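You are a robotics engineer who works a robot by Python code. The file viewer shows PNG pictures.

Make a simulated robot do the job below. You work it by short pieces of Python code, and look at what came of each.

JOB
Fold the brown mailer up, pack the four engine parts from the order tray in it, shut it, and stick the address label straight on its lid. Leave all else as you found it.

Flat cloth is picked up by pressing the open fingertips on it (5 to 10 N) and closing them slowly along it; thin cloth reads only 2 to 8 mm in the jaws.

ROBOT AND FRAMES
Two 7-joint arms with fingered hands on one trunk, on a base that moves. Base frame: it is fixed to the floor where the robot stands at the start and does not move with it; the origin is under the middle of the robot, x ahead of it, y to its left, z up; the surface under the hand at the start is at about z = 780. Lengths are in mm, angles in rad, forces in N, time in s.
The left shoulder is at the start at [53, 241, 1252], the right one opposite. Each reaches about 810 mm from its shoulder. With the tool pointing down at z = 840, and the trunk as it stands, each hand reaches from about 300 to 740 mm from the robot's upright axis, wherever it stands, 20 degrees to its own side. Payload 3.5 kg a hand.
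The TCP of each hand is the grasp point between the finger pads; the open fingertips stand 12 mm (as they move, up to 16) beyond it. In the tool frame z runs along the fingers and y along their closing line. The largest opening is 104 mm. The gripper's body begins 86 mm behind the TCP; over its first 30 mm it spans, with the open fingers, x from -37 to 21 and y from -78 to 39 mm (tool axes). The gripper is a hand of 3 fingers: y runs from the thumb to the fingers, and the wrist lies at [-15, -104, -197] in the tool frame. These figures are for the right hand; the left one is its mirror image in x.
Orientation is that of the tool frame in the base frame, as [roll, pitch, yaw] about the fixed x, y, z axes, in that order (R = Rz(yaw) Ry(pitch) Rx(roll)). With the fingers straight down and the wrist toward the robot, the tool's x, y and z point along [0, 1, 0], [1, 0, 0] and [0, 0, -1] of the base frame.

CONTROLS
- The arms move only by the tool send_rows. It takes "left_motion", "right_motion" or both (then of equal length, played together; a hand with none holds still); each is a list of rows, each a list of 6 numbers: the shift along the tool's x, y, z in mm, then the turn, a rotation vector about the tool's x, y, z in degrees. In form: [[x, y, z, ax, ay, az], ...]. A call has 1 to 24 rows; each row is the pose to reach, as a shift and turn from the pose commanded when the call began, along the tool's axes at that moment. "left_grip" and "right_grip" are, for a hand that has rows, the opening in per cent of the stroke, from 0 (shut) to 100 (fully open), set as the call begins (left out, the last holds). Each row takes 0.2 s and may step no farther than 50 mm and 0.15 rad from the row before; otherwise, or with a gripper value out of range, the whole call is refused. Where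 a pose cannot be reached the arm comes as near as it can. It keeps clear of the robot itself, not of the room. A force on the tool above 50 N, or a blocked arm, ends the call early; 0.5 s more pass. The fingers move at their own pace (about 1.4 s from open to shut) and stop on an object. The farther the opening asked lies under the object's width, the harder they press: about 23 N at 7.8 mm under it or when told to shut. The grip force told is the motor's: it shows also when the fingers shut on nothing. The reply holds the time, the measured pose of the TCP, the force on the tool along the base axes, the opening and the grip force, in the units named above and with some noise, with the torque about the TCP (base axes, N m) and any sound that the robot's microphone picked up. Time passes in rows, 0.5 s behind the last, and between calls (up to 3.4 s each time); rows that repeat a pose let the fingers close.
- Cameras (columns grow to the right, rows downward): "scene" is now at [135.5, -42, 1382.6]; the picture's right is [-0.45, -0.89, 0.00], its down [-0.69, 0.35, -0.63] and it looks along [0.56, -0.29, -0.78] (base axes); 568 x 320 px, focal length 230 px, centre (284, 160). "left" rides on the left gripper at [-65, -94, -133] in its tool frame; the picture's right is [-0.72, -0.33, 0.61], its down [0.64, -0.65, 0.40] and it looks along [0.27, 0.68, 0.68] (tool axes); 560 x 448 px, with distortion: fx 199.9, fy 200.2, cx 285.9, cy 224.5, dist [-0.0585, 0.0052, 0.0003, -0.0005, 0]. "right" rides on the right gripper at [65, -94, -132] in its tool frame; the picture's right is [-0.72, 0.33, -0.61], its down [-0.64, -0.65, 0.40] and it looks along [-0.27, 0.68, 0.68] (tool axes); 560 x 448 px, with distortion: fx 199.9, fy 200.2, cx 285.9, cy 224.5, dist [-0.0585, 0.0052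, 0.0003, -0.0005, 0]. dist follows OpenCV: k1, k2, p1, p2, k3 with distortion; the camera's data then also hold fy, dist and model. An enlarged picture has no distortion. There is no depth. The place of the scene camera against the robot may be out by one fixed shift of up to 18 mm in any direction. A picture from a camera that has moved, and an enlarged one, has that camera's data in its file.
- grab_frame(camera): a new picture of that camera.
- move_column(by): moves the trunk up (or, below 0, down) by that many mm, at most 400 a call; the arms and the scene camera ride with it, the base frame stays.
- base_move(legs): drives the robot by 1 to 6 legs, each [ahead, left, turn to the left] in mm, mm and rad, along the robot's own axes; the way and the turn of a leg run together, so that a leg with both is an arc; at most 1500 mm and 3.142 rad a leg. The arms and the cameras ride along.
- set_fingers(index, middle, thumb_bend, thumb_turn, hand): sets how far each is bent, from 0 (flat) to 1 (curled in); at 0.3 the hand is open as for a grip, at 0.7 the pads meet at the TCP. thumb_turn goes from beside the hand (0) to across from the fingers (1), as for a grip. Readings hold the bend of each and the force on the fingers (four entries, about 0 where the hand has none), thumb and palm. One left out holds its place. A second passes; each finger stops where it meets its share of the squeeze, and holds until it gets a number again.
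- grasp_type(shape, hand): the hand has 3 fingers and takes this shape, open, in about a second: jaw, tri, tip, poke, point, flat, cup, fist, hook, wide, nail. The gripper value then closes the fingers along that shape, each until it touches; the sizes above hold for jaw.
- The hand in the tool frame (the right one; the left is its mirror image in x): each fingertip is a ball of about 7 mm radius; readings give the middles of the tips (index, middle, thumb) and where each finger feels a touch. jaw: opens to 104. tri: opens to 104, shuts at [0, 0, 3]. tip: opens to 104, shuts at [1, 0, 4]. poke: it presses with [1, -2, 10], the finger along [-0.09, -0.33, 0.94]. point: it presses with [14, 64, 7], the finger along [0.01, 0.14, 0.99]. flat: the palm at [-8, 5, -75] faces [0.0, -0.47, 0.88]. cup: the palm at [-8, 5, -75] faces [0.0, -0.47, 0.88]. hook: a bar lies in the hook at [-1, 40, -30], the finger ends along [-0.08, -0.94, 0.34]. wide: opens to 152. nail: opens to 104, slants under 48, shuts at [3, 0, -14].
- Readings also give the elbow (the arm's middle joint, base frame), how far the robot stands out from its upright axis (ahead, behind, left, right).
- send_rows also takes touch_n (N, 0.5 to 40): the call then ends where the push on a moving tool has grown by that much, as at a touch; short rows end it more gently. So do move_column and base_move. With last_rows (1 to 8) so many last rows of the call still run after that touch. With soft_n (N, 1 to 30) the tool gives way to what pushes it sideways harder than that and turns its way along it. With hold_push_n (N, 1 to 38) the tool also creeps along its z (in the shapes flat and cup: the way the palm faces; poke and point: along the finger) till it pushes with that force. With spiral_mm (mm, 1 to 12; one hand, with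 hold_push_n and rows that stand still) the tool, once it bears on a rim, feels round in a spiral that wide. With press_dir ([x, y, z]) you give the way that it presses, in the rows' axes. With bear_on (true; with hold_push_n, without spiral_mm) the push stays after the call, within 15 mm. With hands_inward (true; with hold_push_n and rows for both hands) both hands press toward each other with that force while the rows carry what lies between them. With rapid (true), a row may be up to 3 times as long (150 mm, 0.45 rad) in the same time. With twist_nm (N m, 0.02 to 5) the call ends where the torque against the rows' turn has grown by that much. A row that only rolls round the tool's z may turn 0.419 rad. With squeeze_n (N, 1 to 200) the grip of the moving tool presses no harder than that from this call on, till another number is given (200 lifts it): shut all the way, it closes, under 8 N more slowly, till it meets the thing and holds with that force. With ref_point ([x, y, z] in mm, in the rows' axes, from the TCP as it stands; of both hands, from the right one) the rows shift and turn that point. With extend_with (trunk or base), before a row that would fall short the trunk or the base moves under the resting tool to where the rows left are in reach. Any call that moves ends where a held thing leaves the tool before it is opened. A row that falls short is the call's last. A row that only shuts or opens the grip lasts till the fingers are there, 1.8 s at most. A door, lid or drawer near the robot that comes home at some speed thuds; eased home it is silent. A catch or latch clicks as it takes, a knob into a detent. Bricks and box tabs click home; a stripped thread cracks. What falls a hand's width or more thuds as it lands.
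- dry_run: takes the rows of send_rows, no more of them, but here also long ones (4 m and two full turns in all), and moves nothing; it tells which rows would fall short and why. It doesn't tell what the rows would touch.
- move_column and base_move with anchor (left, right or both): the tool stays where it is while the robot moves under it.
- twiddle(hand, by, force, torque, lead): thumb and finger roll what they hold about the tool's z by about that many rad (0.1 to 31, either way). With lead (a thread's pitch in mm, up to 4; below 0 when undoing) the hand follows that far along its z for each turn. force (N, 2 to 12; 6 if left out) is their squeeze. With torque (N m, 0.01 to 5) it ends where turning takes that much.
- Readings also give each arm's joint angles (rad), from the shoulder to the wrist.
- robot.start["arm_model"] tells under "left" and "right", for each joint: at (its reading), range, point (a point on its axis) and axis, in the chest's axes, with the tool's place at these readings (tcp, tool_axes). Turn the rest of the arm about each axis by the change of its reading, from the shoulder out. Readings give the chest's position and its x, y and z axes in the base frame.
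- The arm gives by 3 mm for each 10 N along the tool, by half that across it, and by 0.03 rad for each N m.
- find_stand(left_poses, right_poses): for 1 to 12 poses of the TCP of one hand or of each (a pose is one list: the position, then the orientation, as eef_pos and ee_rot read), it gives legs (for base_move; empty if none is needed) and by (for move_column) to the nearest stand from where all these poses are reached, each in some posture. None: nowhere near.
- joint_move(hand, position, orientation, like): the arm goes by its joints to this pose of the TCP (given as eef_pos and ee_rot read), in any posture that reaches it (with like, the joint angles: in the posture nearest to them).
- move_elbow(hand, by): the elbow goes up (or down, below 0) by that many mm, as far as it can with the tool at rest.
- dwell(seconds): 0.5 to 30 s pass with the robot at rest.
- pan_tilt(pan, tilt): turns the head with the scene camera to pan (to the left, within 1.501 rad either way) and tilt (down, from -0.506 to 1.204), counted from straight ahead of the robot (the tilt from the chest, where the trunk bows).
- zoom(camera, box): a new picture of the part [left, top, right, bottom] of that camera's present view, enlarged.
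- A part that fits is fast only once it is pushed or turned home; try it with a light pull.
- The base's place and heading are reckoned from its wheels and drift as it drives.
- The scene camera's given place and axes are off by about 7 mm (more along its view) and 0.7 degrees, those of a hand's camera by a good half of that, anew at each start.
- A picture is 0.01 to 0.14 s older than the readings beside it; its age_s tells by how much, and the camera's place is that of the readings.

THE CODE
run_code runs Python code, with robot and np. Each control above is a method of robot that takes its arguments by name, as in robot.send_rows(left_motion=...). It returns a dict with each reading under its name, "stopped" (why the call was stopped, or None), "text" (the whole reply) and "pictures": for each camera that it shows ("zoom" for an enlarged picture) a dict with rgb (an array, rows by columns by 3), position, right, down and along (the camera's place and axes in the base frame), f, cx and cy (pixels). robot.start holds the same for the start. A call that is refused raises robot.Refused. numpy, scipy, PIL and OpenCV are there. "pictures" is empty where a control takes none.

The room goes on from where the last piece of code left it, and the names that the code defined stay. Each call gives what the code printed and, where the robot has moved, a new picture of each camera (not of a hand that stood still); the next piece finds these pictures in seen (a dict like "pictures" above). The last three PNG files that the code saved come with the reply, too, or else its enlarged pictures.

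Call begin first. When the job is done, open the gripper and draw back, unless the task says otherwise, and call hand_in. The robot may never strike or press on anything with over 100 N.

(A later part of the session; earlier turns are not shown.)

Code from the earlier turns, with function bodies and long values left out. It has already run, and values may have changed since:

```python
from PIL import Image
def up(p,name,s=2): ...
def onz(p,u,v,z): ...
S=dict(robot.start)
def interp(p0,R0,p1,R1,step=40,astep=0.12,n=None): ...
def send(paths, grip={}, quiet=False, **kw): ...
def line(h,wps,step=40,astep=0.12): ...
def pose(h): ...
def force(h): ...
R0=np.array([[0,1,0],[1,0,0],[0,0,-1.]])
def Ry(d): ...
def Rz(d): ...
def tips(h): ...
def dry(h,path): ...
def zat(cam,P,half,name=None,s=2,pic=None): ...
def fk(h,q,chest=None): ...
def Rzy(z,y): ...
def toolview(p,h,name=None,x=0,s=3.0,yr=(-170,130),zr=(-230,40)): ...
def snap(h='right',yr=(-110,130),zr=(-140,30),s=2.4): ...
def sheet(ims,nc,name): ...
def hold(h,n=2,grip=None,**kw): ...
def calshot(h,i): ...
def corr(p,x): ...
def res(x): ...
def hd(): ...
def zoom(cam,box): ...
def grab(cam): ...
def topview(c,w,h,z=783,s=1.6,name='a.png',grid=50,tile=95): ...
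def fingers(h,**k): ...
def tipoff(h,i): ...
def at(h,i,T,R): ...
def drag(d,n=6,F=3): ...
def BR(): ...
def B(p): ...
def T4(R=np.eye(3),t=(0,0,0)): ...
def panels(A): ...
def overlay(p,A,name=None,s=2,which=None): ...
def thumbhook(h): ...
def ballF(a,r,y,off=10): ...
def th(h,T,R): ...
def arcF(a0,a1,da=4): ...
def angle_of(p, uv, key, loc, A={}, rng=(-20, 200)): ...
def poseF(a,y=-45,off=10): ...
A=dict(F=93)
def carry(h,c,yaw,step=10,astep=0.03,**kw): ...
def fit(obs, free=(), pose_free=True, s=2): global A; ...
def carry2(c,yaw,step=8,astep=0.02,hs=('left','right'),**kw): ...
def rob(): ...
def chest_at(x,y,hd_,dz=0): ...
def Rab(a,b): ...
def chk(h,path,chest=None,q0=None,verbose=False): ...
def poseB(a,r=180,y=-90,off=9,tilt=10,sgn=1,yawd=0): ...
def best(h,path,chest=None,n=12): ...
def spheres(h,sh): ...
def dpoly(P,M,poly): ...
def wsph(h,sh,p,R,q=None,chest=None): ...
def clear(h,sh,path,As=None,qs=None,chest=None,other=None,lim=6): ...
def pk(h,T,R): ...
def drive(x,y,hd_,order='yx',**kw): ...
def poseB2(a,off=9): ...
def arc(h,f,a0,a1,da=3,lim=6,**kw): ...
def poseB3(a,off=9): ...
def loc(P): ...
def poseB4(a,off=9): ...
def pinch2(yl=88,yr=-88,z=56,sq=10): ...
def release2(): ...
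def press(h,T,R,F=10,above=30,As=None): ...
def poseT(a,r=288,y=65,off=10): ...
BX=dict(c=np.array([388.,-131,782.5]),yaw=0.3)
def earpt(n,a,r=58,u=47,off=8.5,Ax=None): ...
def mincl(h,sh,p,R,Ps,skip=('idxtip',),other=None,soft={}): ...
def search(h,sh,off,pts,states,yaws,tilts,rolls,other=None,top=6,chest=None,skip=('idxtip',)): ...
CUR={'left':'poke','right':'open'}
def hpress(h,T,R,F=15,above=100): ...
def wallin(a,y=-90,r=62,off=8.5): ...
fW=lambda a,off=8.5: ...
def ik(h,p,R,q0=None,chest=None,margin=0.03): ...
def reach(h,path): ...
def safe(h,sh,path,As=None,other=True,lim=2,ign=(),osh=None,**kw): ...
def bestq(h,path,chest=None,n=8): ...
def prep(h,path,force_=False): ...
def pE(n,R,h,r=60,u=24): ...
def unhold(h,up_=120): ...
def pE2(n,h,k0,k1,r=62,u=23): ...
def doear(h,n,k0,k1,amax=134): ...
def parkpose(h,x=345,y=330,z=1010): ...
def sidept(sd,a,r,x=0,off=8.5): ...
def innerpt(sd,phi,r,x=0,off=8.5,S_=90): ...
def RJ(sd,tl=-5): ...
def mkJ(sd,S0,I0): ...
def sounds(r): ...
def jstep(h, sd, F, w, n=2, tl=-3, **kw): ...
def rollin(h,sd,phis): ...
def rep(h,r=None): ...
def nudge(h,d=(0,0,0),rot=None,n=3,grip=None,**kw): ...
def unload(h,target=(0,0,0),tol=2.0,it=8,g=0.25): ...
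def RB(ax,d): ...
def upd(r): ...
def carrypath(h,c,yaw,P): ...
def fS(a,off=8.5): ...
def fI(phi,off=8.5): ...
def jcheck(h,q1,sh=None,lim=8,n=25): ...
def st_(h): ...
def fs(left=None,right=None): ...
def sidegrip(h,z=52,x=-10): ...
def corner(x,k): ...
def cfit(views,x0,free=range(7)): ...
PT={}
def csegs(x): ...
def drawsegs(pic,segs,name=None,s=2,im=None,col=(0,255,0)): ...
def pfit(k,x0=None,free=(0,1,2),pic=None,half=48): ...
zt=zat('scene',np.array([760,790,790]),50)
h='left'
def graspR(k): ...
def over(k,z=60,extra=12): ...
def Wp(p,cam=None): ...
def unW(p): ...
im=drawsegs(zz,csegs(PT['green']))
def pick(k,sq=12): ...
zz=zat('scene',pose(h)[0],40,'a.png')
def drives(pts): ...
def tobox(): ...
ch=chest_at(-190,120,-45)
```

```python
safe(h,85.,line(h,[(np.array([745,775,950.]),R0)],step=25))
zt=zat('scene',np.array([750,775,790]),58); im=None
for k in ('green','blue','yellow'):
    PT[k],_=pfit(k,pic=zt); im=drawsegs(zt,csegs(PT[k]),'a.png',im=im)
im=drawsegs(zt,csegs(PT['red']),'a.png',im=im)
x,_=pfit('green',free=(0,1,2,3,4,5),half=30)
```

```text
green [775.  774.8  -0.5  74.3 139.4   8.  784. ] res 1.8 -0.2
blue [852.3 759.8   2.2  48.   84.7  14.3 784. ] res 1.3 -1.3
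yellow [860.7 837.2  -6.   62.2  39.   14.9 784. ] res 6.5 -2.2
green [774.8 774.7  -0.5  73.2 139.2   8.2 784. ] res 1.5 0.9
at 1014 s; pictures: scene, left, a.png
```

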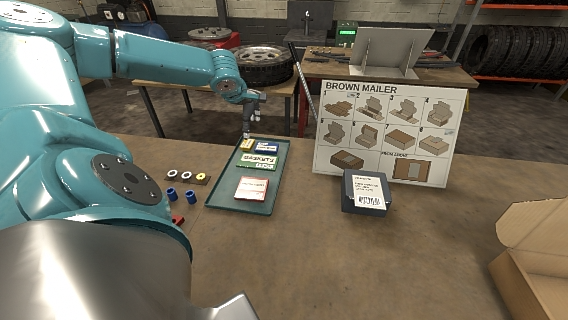

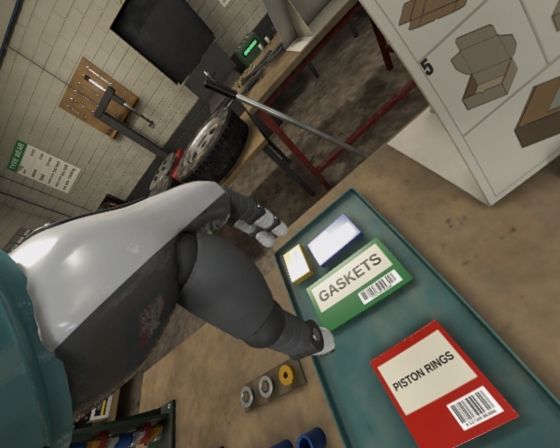

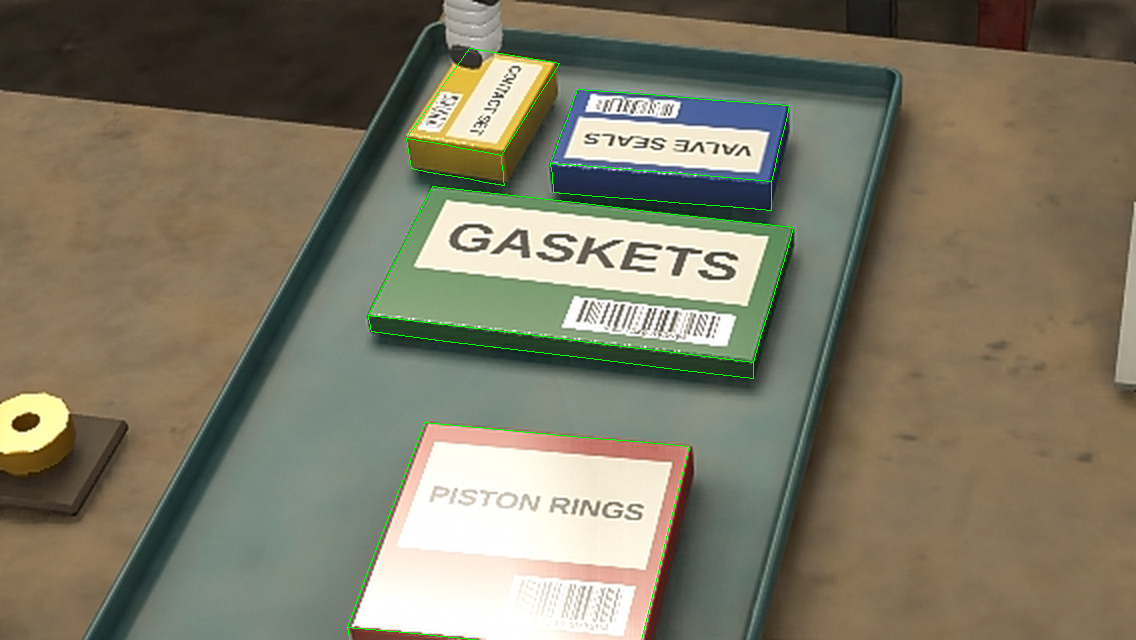

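```python
PT['yellow'][:3]=[861.6,838.3,-4.7]
P,R=over('green',z=16,extra=10)
T=tips(h); dx=820-T[:2,0].mean(); print(T,dx)
p0,R=pose(h); send({h:[(p0+[dx,-2,0],R)]*3},quiet=True); p0,R=pose(h); print(tips(h))
r=send({h:interp(p0,R,np.r_[p0[:2],790],R,step=3)},touch_n=3,quiet=True); print(r['stopped'],tips(h),force(h),S[h+'_finger forces'],S[h+'_touch'])
zz=zat('scene',P,35,'a.png')
```

```text
0.0 0.74 elbow [ 480.5  939.6 1150.2]
[[823.7 768.5 806.7]
 [823.5 786.1 807.1]
 [724.4 775.5 808.4]] -3.6326200146800147
[[819.  765.1 805. ]
 [818.9 782.7 805.4]
 [719.7 772.1 806.7]]
stopped in row 3 (left hand): the force on the tool changed by as much as was asked; the commanded pose now lies on the row's line, as far along as the tool got [[819.1 765.2 804. ]
 [818.9 782.8 804.4]
 [719.8 772.2 805.5]] [-0.1 -0.7  0.9] [0.4, 0.0, 0.0, 0.0, 0.0, 0.0] [[-3.9, 53.3, 9.8], None, None]
at 1018 s; pictures: scene, left, a.png
```

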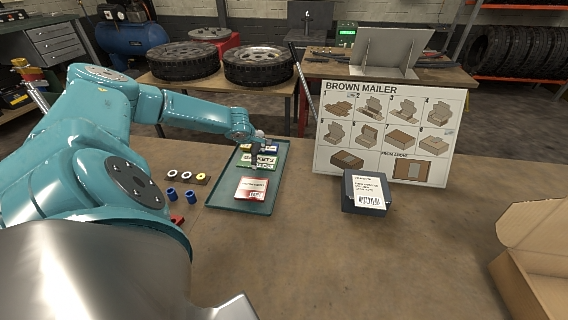

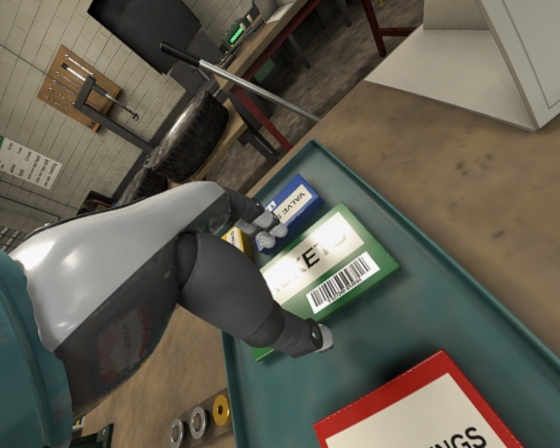

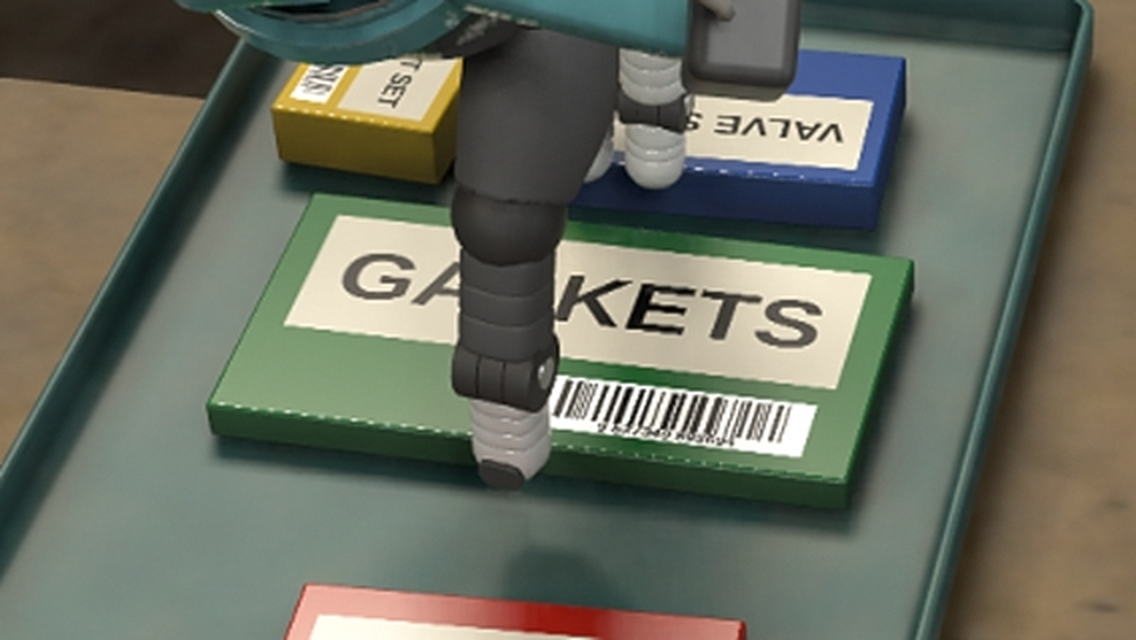

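```python
def touchW(h):
    p,R=pose(h); return [None if t is None else np.round(p+R@np.array(t,float),1).tolist() for t in S[h+'_touch']]
print(touchW(h))
p0,R=pose(h); send({h:[(p0+[0,0,2],R),(p0+[-4.5,0,2],R),(p0+[-4.5,0,2],R)]},quiet=True); p0,R=pose(h); print(tips(h))
r=send({h:interp(p0,R,np.r_[p0[:2],790],R,step=2.5)},touch_n=3,quiet=True); print(r['stopped'],tips(h),force(h),S[h+'_finger forces'],S[h+'_touch'],touchW(h))
zz=zat('scene',P,35,'a.png')
```

```text
[[823.0, 767.6, 798.5], None, None]
[[814.  763.3 804.8]
 [813.8 780.9 805.2]
 [714.7 770.3 806.5]]
stopped in row 8 (left hand): the force on the tool changed by as much as was asked; the commanded pose now lies on the row's line, as far along as the tool got [[814.2 763.7 791.5]
 [814.1 781.3 791.9]
 [714.9 770.7 793. ]] [-1.1 -0.5  0.4] [0.0, 1.1, 0.0, 0.0, 0.0, 0.1] [None, [9.7, 49.4, 12.5], None] [None, [814.3, 779.7, 783.2], None]
at 1021 s; pictures: scene, left, a.png
```

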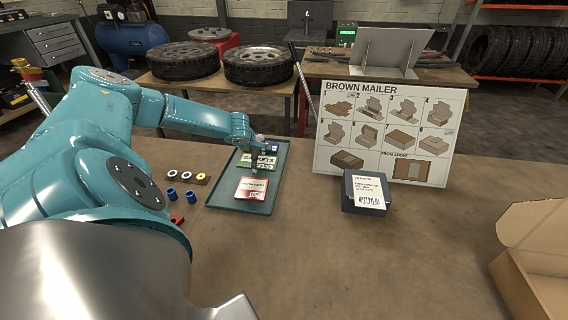

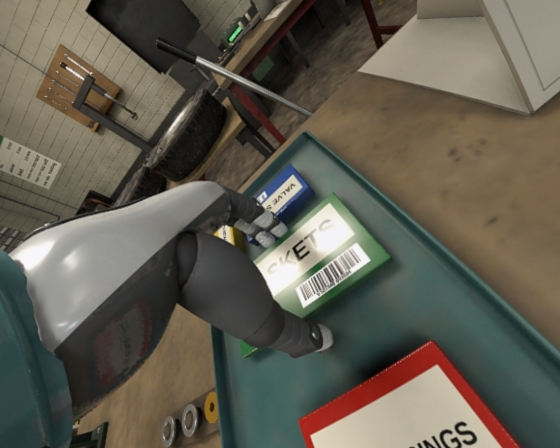

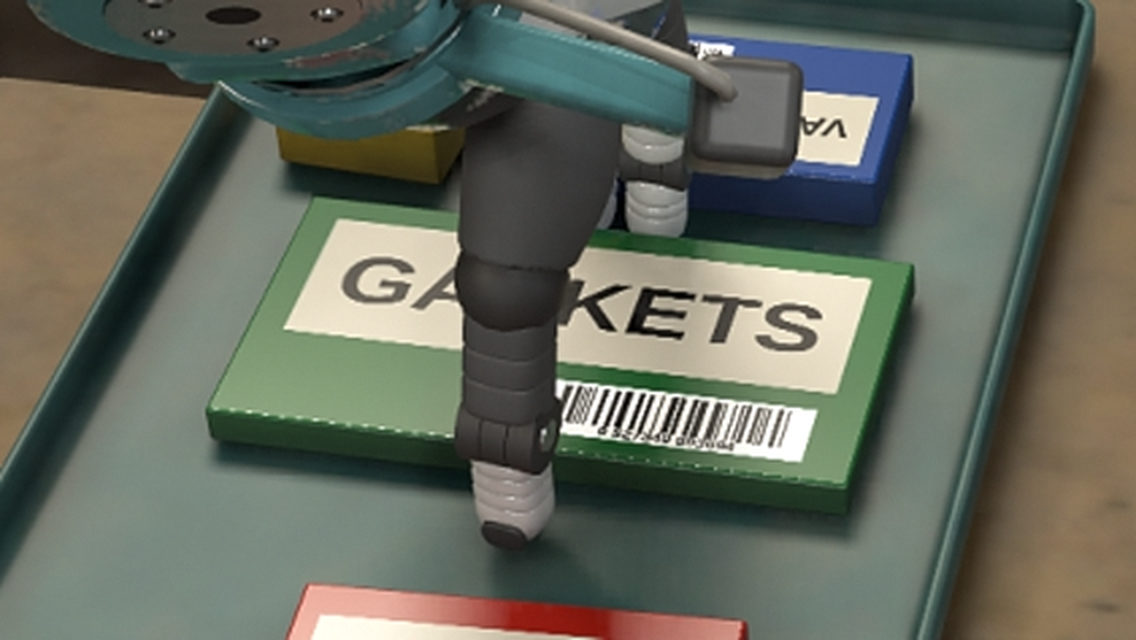

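```python
p0,R=pose(h); Tm=tips(h)[:2].mean(0); Rn=Ry(-1.0)@R; pn=Tm+Ry(-1.0)@(p0-Tm)
send({h:[(pn+[-1,0,0],Rn)]*2},quiet=True); print(tips(h),S[h+'_finger forces'],touchW(h))
r=hold(h,4,hold_push_n=3); print(tips(h),force(h),S[h+'_finger forces'],touchW(h))
r=hold(h,9,0,hold_push_n=3,squeeze_n=7); print(tips(h),force(h),S[h+'_width'],S[h+'_finger forces'],touchW(h))
zz=zat('scene',P,35,'a.png')
```

```text
[[813.4 764.  792. ]
 [813.3 781.6 792.4]
 [714.1 771.1 791.7]] [0.0, 0.5, 0.0, 0.0, 0.4, 0.0] [None, [814.7, 779.8, 784.2], [712.2, 770.1, 784.5]]
[[813.2 763.7 792. ]
 [813.1 781.3 792.4]
 [713.9 770.8 791.7]] [0.1 0.8 1.7] [0.1, 1.3, 0.0, 0.0, 1.1, 0.0] [None, [815.2, 780.3, 783.9], [709.3, 767.6, 784.8]]
[[803.6 765.1 792. ]
 [805.3 781.9 791.8]
 [717.5 771.6 792. ]] [-1.1 -0.5  4.1] 70.8 [4.2, 2.1, 0.1, 0.0, 8.5, 0.1] [[797.5, 765.3, 791.4], [801.2, 782.5, 789.7], [719.4, 770.0, 788.8]]
at 1025 s; pictures: scene, left, a.png
```

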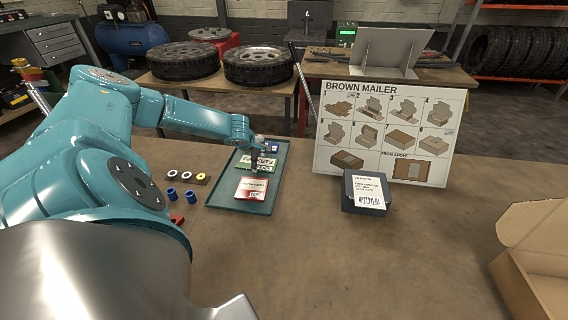

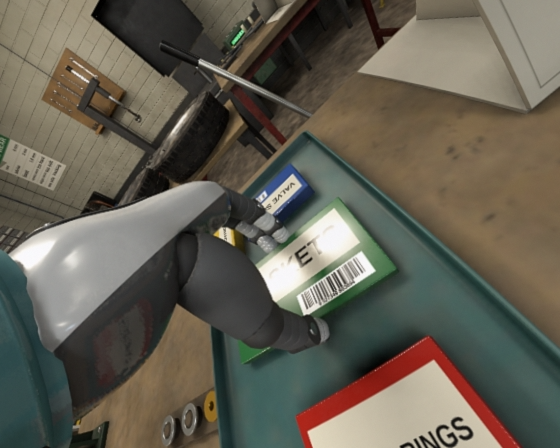

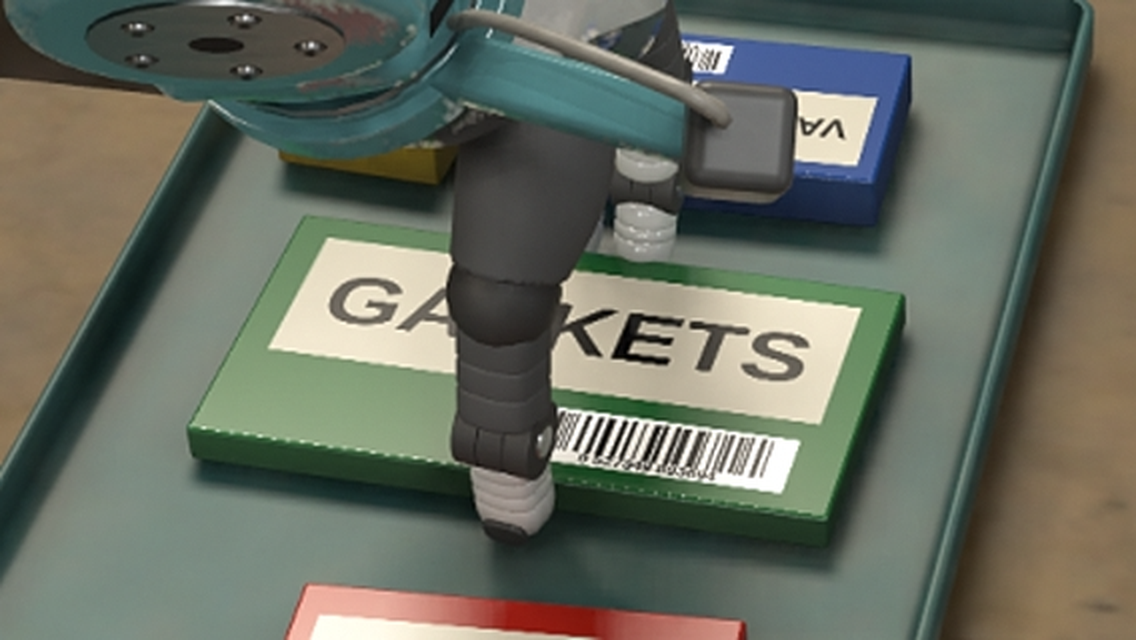

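```python
p0,R=pose(h)
r=send({h:interp(p0,R,p0+[0,0,20],R,step=3)},quiet=True); print(r['stopped'],S[h+'_width'],S[h+'_finger forces'],tips(h)[:,2],touchW(h))
if not r['stopped'] and S[h+'_width']>68:
    p0,R=pose(h); tgt=np.array([842,p0[1],p0[2]])
    r=send({h:interp(p0,R,tgt,R,step=7)},quiet=True); print(r['stopped'],S[h+'_width'],S[h+'_finger forces'],tips(h)[:,2],touchW(h),force(h))
zz=zat('scene',pose(h)[0],40,'a.png')
```

```text
None 70.9 [5.0, 2.0, 0.0, 0.0, 6.9, 0.0] [811.4 811.1 810.4] [[799.7, 765.1, 810.3], [799.8, 782.6, 811.2], [724.5, 772.4, 811.3]]
None 69.8 [5.1, 2.2, 0.0, 0.0, 7.3, 0.1] [812.9 812.6 811.9] [[876.7, 764.8, 812.6], [876.4, 781.4, 812.7], [801.6, 771.2, 812.8]] [0.9 0.5 0.5]
at 1029 s; pictures: scene, left, a.png
```

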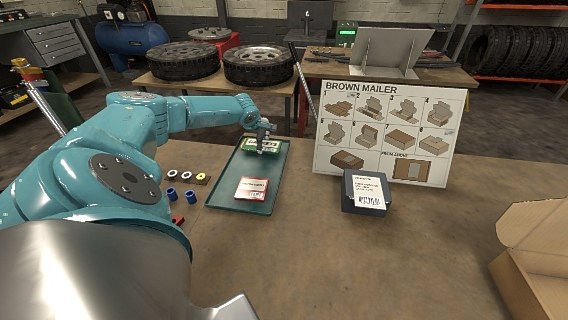

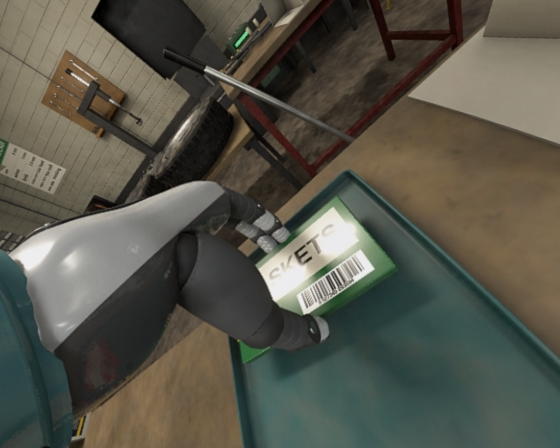

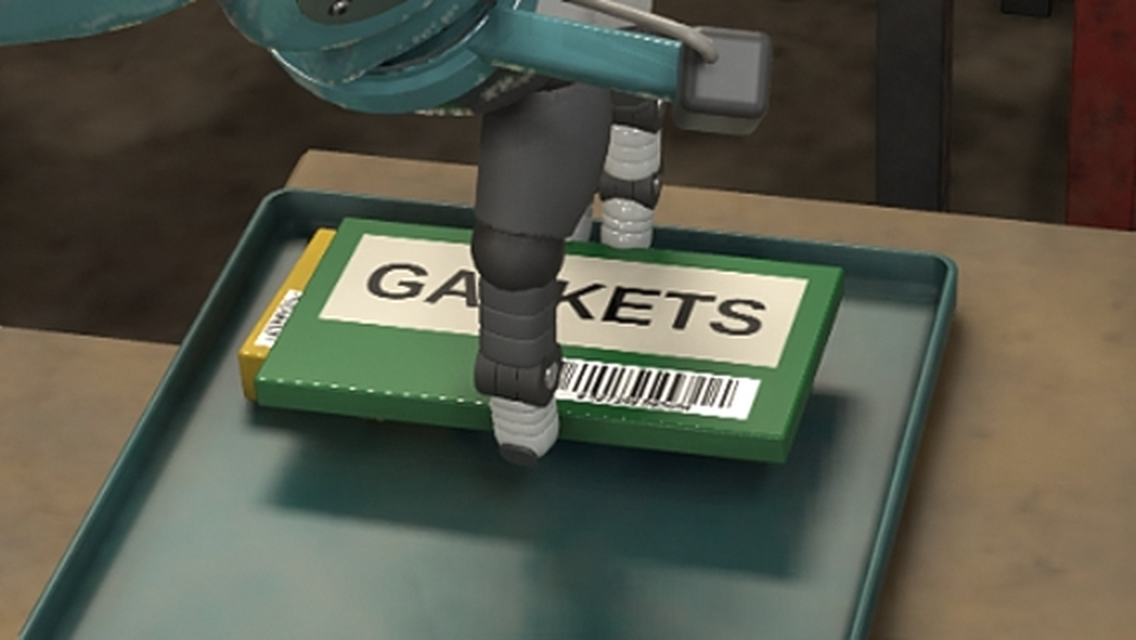

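```python
p0,R=pose(h)
r=send({h:interp(p0,R,p0+[0,0,-10],R,step=1.5)},touch_n=1.5,quiet=True); print(r['stopped'],tips(h)[:,2],force(h),S[h+'_width'])
hold(h,4,80); p0,R=pose(h); zt_=tips(h)[:,2].mean()
r=send({h:interp(p0,R,p0+[0,0,799.5-zt_],R,step=2)},touch_n=2,quiet=True); print(r['stopped'],tips(h),force(h),S[h+'_finger forces'])
if not r['stopped']:
    r=hold(h,7,0,squeeze_n=10); print(S[h+'_width'],S[h+'_finger forces'],touchW(h),tips(h)[:,2],force(h))
zz=zat('scene',pose(h)[0],40,'a.png')
```

```text
stopped in row 6 (left hand): the force on the tool changed by as much as was asked; the commanded pose now lies on the row's line, as far along as the tool got [807.4 807.1 806.4] [0.2 0.8 0.6] 69.8
None [[889.1 765.3 800.2]
 [889.9 781.7 800.4]
 [791.1 771.3 799.6]] [-0.3 -0.5 -0.2] [0.0, 0.0, 0.0, 0.0, 0.0, 0.1]
70.3 [6.0, 3.3, 0.1, 0.1, 9.0, 0.1] [[879.8, 765.3, 800.2], [879.7, 782.0, 799.9], [804.9, 772.6, 799.8]] [799.6 800.4 799.5] [-1.5  0.9 -0.4]
at 1036 s; pictures: scene, left, a.png
```

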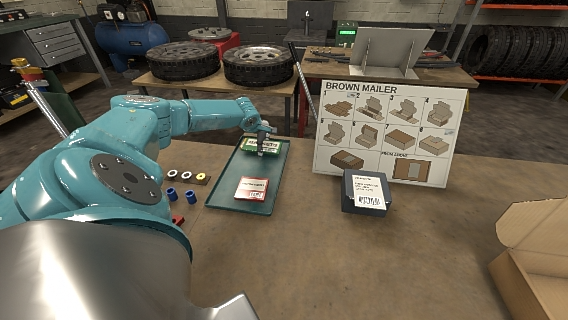

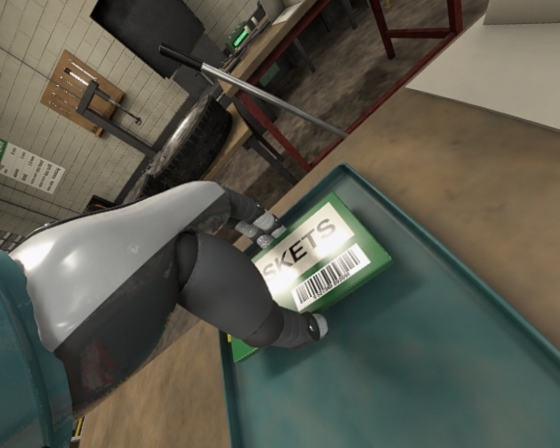

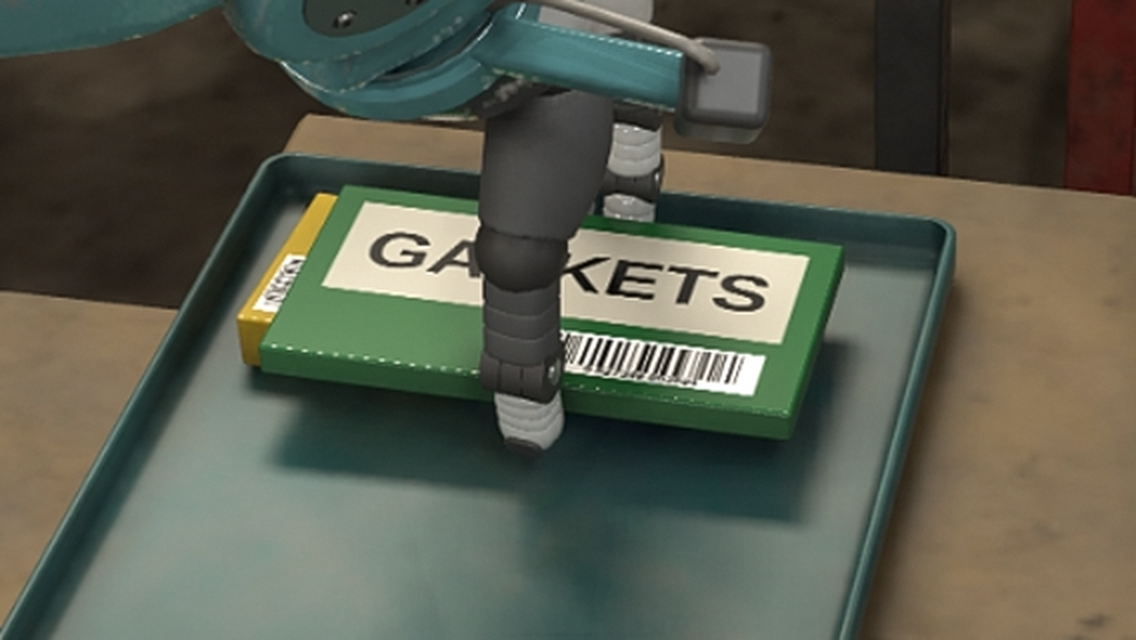

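```python
def gst(): 
    p,R=pose(h); print('t',S['time'],'w',S[h+'_width'],S[h+'_finger forces'],S[h+'_touch'],np.round(p))
p0,R=pose(h)
r=send({h:interp(p0,R,p0+[0,0,10],R,step=3)},quiet=True); gst()
za=zat('scene',pose(h)[0],30)
p0,R=pose(h); r=send({h:[(p0+[0,0,12],R),(p0,R),(p0+[0,0,12],R),(p0,R),(p0,R)]},quiet=True); gst()
r=upd(robot.dwell(seconds=6)); gst()
zb=zat('scene',pose(h)[0],30); Image.fromarray(np.vstack([za['rgb'],zb['rgb']])).save('a.png')
```

```text
t 1037.3 w 68.1 [6.0, 2.9, 0.1, 0.0, 9.1, 0.0] [[-5.9, 38.0, 4.3], [10.8, 38.0, 3.4], [0.1, -37.6, 2.5]] [844. 771. 812.]
t 1038.6 w 68.8 [6.2, 3.0, 0.0, 0.0, 9.1, 0.0] [[-5.9, 37.9, 4.1], [11.3, 38.6, 4.0], [-0.6, -36.4, 2.6]] [841. 770. 813.]
t 1044.6 w 68.8 [6.1, 3.1, 0.0, 0.0, 9.3, 0.0] [[-6.2, 37.9, 3.9], [10.9, 37.6, 3.9], [-0.2, -36.2, 3.1]] [841. 770. 812.]
at 1045 s; pictures: scene, left, a.png
```

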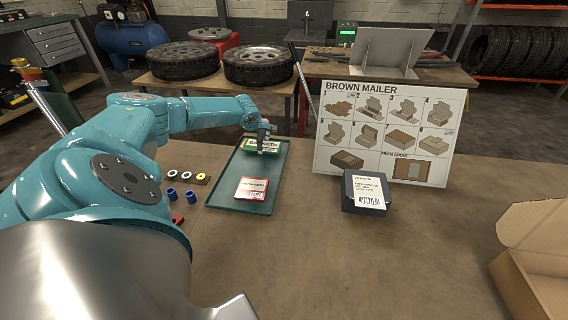

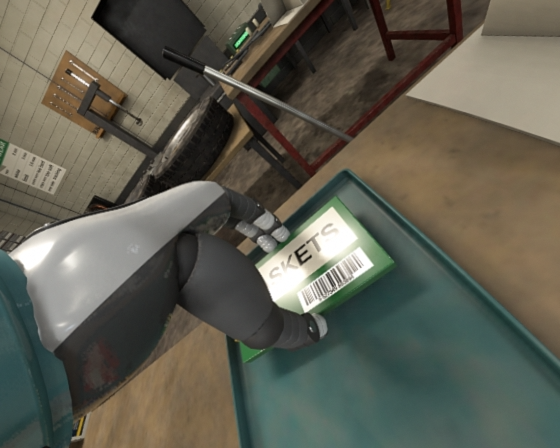

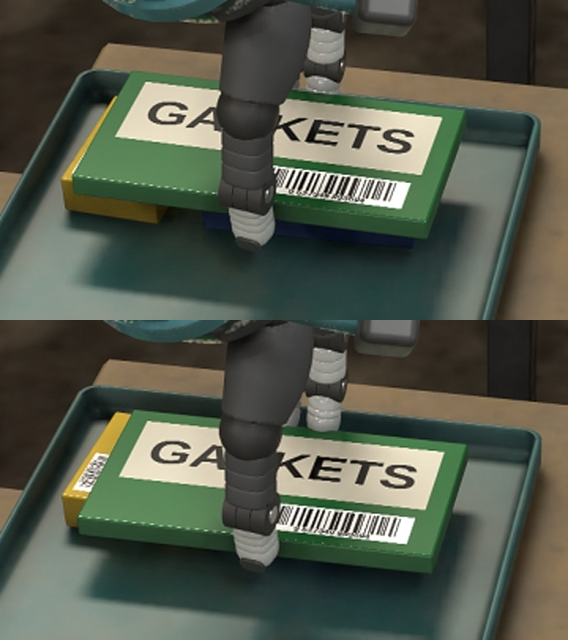

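```python
p0,R=pose(h)
r=send({h:interp(p0,R,p0+[0,0,-6],R,step=1.5)},touch_n=1.5,quiet=True); print(r['stopped'],tips(h)[:,2],force(h),S[h+'_width'])
hold(h,4,80); p0,R=pose(h); zt_=tips(h)[:,2].mean()
r=send({h:interp(p0,R,p0+[0,0,797.5-zt_],R,step=2)},touch_n=2,quiet=True); print(r['stopped'],tips(h),force(h),S[h+'_finger forces'])
r=hold(h,7,0,squeeze_n=200); gst()
ims=[zoom('left',[240,220,400,348])['rgb']]
p0,R=pose(h); r=send({h:interp(p0,R,p0+[0,0,18],R,step=4)},quiet=True); gst()
ims.append(zoom('left',[240,220,400,348])['rgb'])
for i in range(2):
    r=upd(robot.dwell(seconds=3)); gst(); ims.append(zoom('left',[240,220,400,348])['rgb'])
Image.fromarray(np.vstack([np.hstack(ims[:2]),np.hstack(ims[2:])])).save('a.png')
```

```text
stopped in row 3 (left hand): the force on the tool changed by as much as was asked; the commanded pose now lies on the row's line, as far along as the tool got [808.  808.4 808.2] [-0.9  0.1  1.6] 68.7
None [[890.8 763.5 798.4]
 [889.9 780.7 798.3]
 [792.4 770.5 797.4]] [-0.7  0.1  0.4] [0.0, 0.1, 0.0, 0.0, 0.0, 0.1]
t 1051.2 w 63.4 [15.6, 6.1, 0.0, 0.0, 22.9, 0.0] [[-5.5, 37.6, 1.3], [11.4, 37.9, 0.1], [-0.3, -35.8, 0.5]] [841. 770. 802.]
t 1052.7 w 61.8 [16.1, 5.2, 0.1, 0.0, 22.5, 0.1] [[-7.4, 37.9, 1.1], [11.0, 39.9, -0.8], [0.3, -35.6, 1.6]] [842. 770. 819.]
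t 1055.7 w 61.2 [16.3, 4.9, 0.0, 0.1, 22.5, 0.1] [[-6.7, 38.3, 0.1], [10.6, 37.8, -2.0], [-0.5, -35.8, 1.2]] [842. 770. 819.]
t 1058.7 w 60.8 [16.6, 4.3, 0.1, 0.1, 22.3, 0.0] [[-5.8, 39.1, -0.4], [9.6, 39.2, -4.1], [1.1, -35.2, 1.4]] [842. 770. 819.]
at 1059 s; pictures: scene, left, a.png
```

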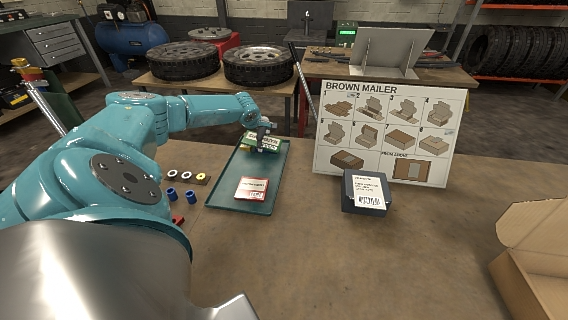

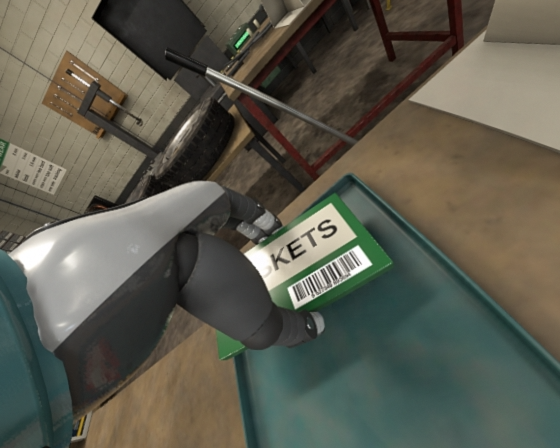

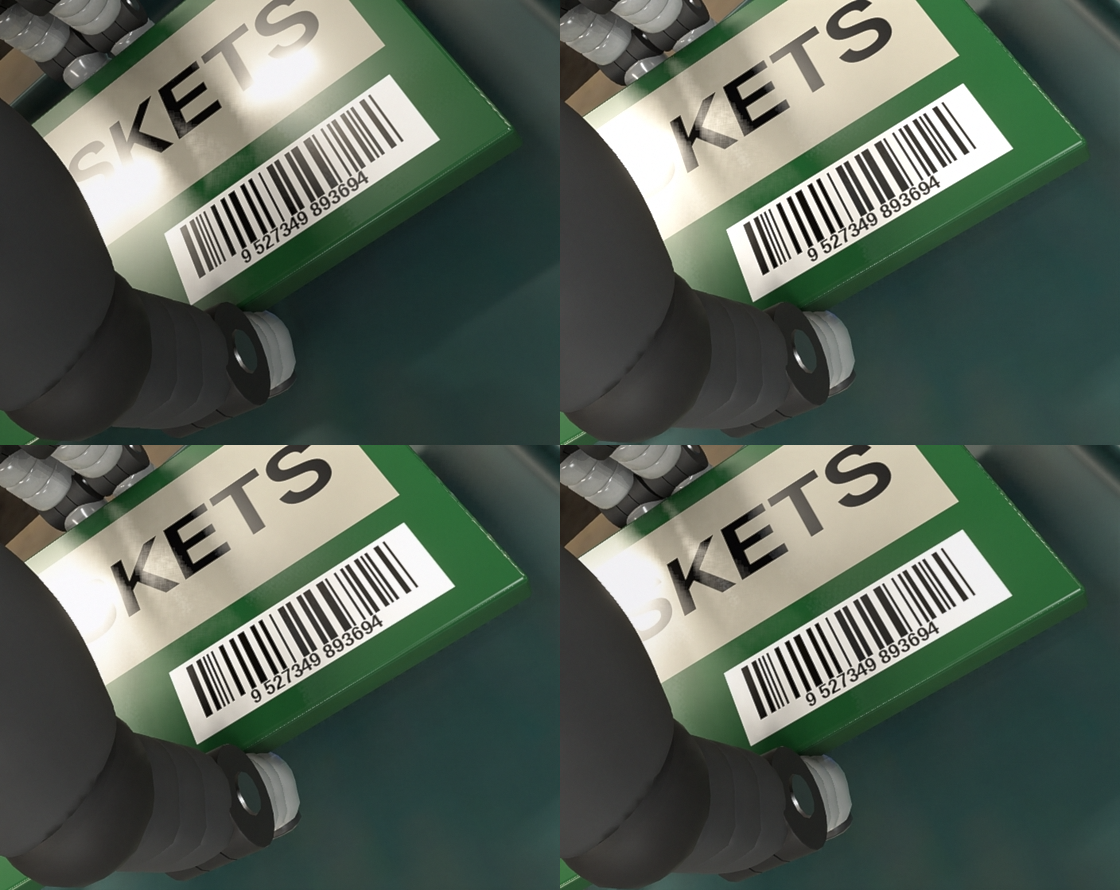

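```python
def smooth(h,wps,v=18):
    pl=[pose(h)]+line(h,wps,step=1.5,astep=0.01); n=len(pl)-1; N=int(np.ceil(n*1.5/v))+3
    w=np.minimum(1,np.minimum(np.arange(1,N+1),np.arange(N,0,-1))/3.5); s_=np.cumsum(w)/w.sum()
    return [pl[int(round(t*n))] for t in s_]
hold(h,1,0,squeeze_n=14); CUR[h]=70.
def tobox():
    p0,R=pose(h)
    safe(h,CUR[h],smooth(h,[(np.r_[p0[:2]+[-10,0],850],None),(np.array([660,740,865.]),R0),(np.array([610,640,925.]),R0),(np.array([610,580,930.]),R0)],v=22)); gst()
    drives([(-190,480),(-190,120)])
    upd(robot.pan_tilt(pan=0.6,tilt=0.8)); gst()
tobox()
zz=zat('scene',B([0,0,60]),110); overlay(zz,A,'ov.png')
```

```text
t 1064.4 w 63.6 [10.9, 1.5, 0.0, 0.0, 13.1, 0.0] [[-6.7, 38.7, -1.2], [12.3, 39.4, -3.8], [-0.2, -35.1, 1.2]] [609. 581. 930.]
drive None [-185.1  122.   -45. ]
t 1069.2 w 63.6 [10.3, 1.7, 0.1, 0.0, 12.4, 0.0] [[-7.3, 39.0, -1.0], [11.2, 40.4, -5.8], [-0.5, -35.2, -0.1]] [400.  72. 930.]
at 1069 s; pictures: scene, right, left, ov.png
```

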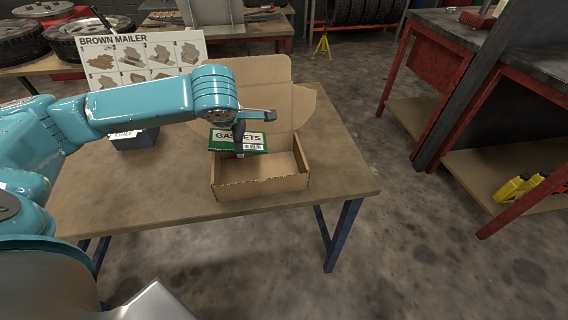

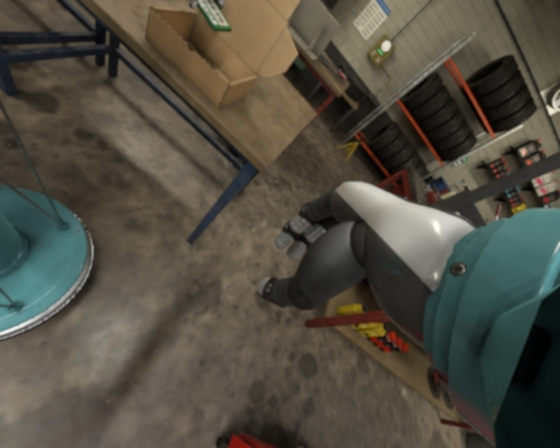

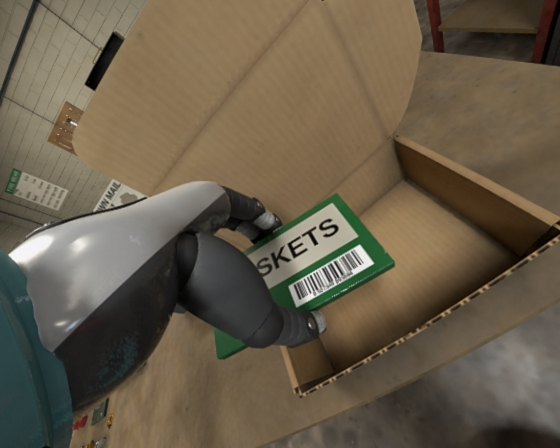

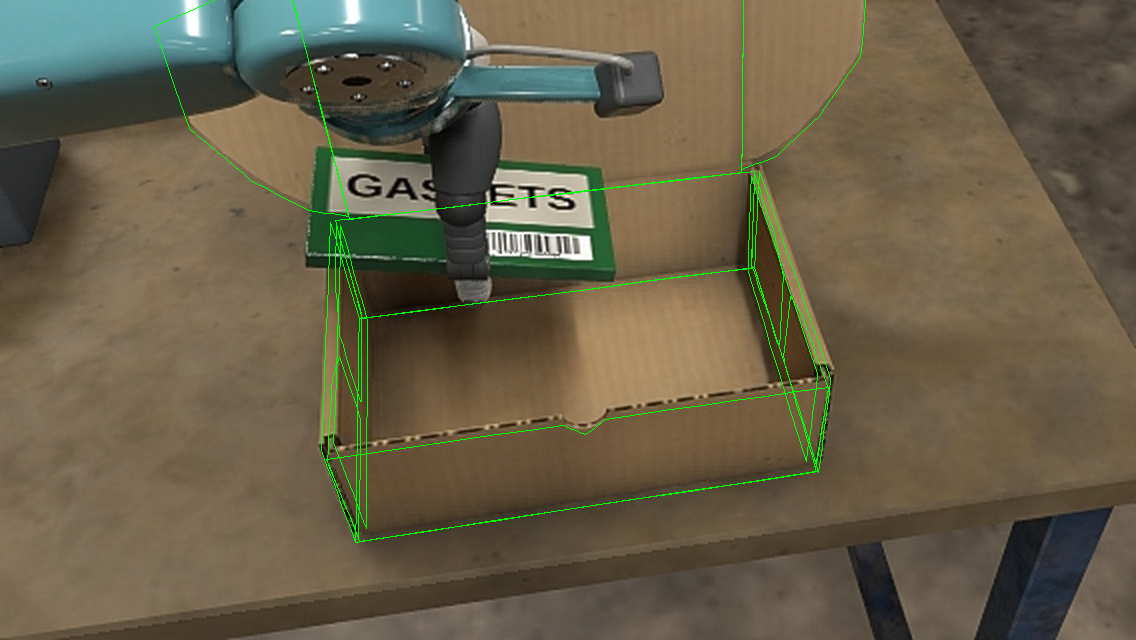

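```python
fit([(zz,'F',(-77,123),(327,450)),(zz,'F',(-77,-123),(828,378)),(zz,'base',(-82,125),(356,537)),(zz,'base',(-82,-125),(819,467)),(zz,'F',(-66.5,0),(586,426))])
def place(xy,ztcp,opening,yaw=0):
    R=BR()@Rz(yaw)@R0; P=B([xy[0],xy[1],0]); p0,_=pose(h)
    safe(h,CUR[h],smooth(h,[(np.r_[P[:2],p0[2]],R),(np.r_[P[:2],ztcp+14],R)],v=16),lim=1)
    p0,R=pose(h); r=send({h:interp(p0,R,np.r_[P[:2],ztcp-5],R,step=2.5)},touch_n=1.8,quiet=True); print(r['stopped'],loc(pose(h)[0]),force(h),touchW(h))
    return r
r=place((0,30),796,80)
zz=zat('scene',B([0,0,30]),80); up(zz,'a.png')
```

```text
fit [416.4  29.5 782.5] -0.0 {} res [ 0.6  0.9 -0.4  1.3  0.6 -1.2 -0.7 -1.2 -0.1  0.8]
stopped in row 8 (left hand): the force on the tool changed by as much as was asked; the commanded pose now lies on the row's line, as far along as the tool got [ 0.9 30.2 12. ] [0.4 0.2 0.3] [[455.8, 53.7, 796.6], [456.4, 69.5, 794.2], [381.7, 57.5, 794.0]]
at 1074 s; pictures: scene, left, a.png
```

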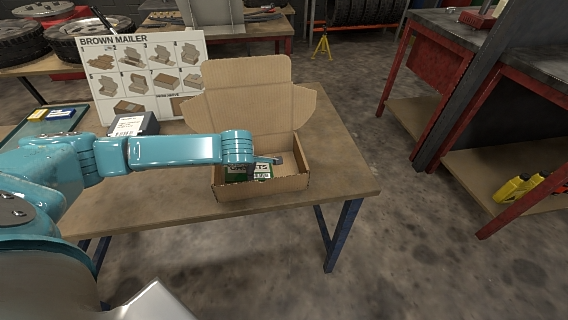

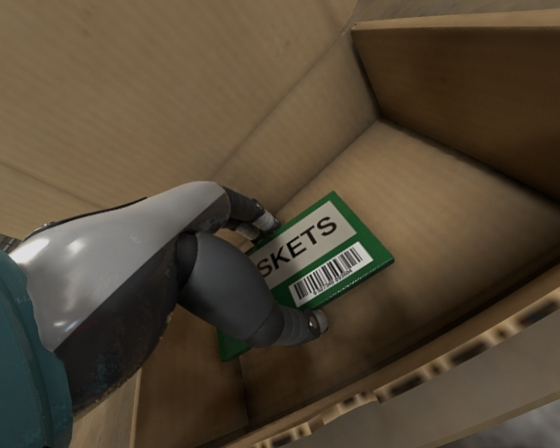

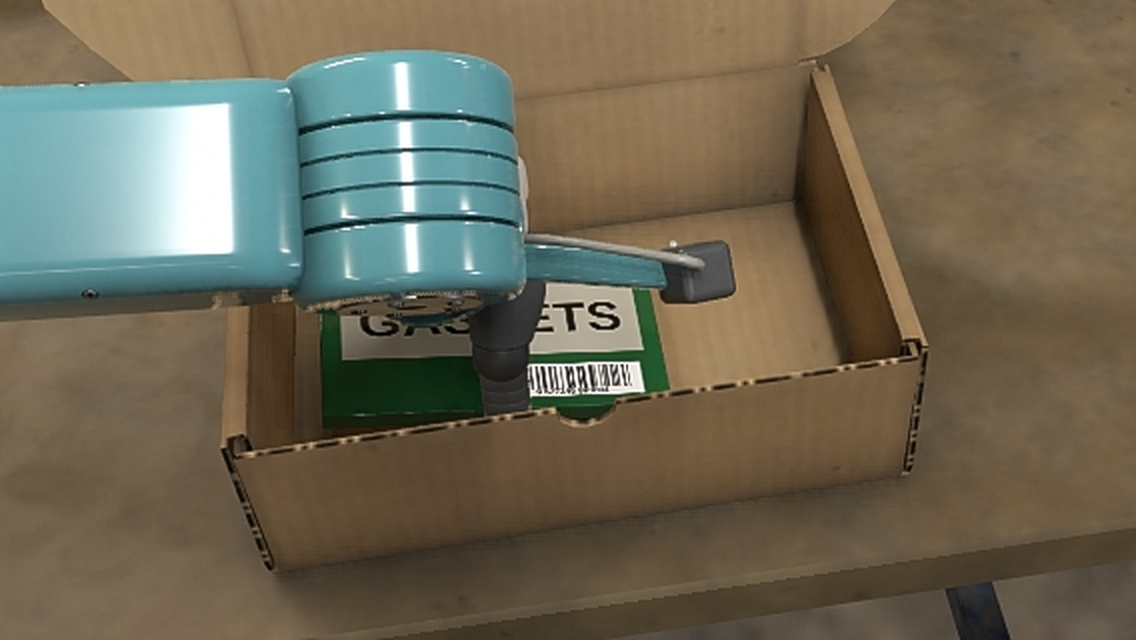

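```python
def letgo(g,up_=935):
    p0,R=pose(h); send({h:[(p0+[0,0,1],R)]*2},quiet=True)
    hold(h,5,g); CUR[h]=float(g)
    p0,R=pose(h); r=send({h:smooth(h,[(np.r_[p0[:2],p0[2]+40],None),(np.array([BX['c'][0]-12,p0[1],up_]),None)],v=22)},quiet=True); print(r['stopped'],force(h))
letgo(82)
zz=zat('scene',B([0,0,30]),80); up(zz,'a.png')
```

```text
None [-0.3 -0.4  0. ]
at 1079 s; pictures: scene, left, a.png
```

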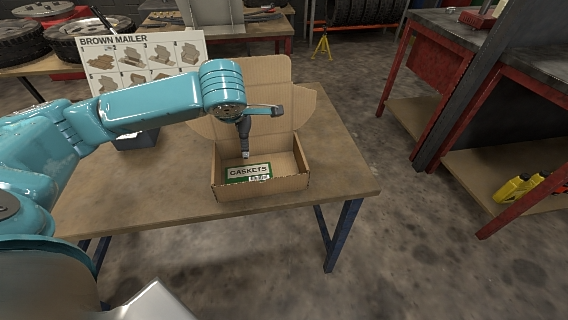

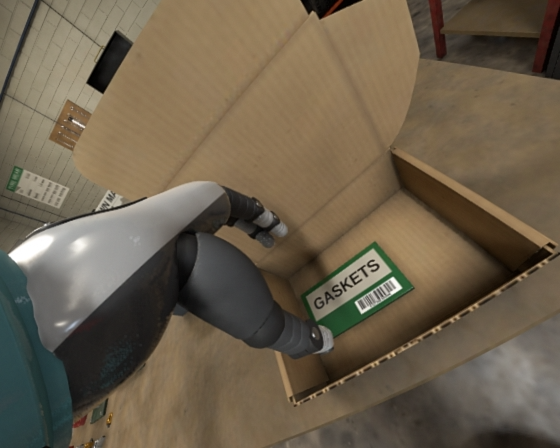

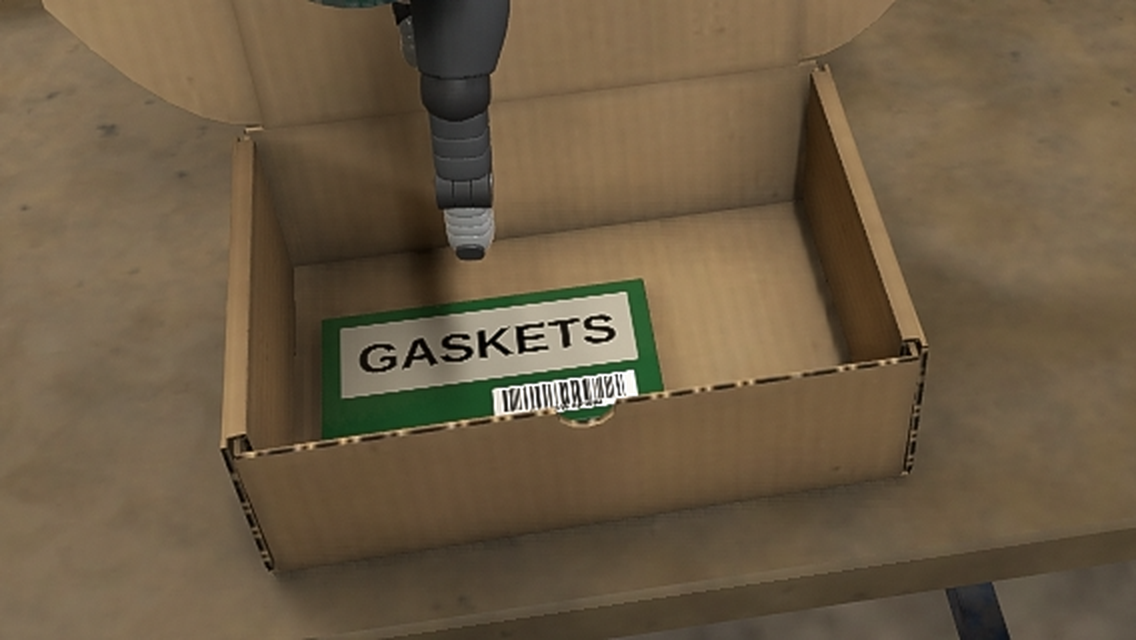

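```python
print(onz(zz,np.array([[322,320],[642,279]])/2,791.3)-BX['c'] if True else 0)
def totray():
    drives([(-190,480),(22,630)])
    upd(robot.pan_tilt(pan=0.95,tilt=0.7))
totray()
for k in PT: PT[k][6]=783.3
zt=zat('scene',np.array([750,775,790]),62); im=None
for k in ('blue','yellow'):
    PT[k],_=pfit(k,pic=zt); im=drawsegs(zt,csegs(PT[k]),'a.png',im=im)
im=drawsegs(zt,csegs(PT['red']),'a.png',im=im)
```

```text
Traceback (most recent call last):
  File "code149", line 1, in <module>
    print(onz(zz,np.array([[322,320],[642,279]])/2,791.3)-BX['c'] if True else 0)
          ~~~^^^^^^^^^^^^^^^^^^^^^^^^^^^^^^^^^^^^^^^^^^^^
TypeError: onz() missing 1 required positional argument: 'z'
at 1079 s; pictures: none, as the robot has not moved
```

```python
print([onz(zz,u/2,v/2,791.3)-BX['c'] for u,v in [[322,320],[642,279]]])
def totray():
    drives([(-190,480),(22,630)])
    upd(robot.pan_tilt(pan=0.95,tilt=0.7))
totray()
for k in PT: PT[k][6]=783.3
zt=zat('scene',np.array([750,775,790]),62); im=None
for k in ('blue','yellow'):
    PT[k],_=pfit(k,pic=zt); im=drawsegs(zt,csegs(PT[k]),'a.png',im=im)
im=drawsegs(zt,csegs(PT['red']),'a.png',im=im)
```

```text
[array([ 38.4, 103.8,   8.8]), array([ 37.4, -35.4,   8.8])]
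drive None [ 26.3 614.4 -45.8]
blue [859.6 746.5   1.3  48.   84.7  14.3 783.3] res 22.2 -1.6
yellow [862.7 824.3 -10.6  62.2  39.   14.9 783.3] res 17.4 -4.7
at 1084 s; pictures: scene, right, left, a.png
```

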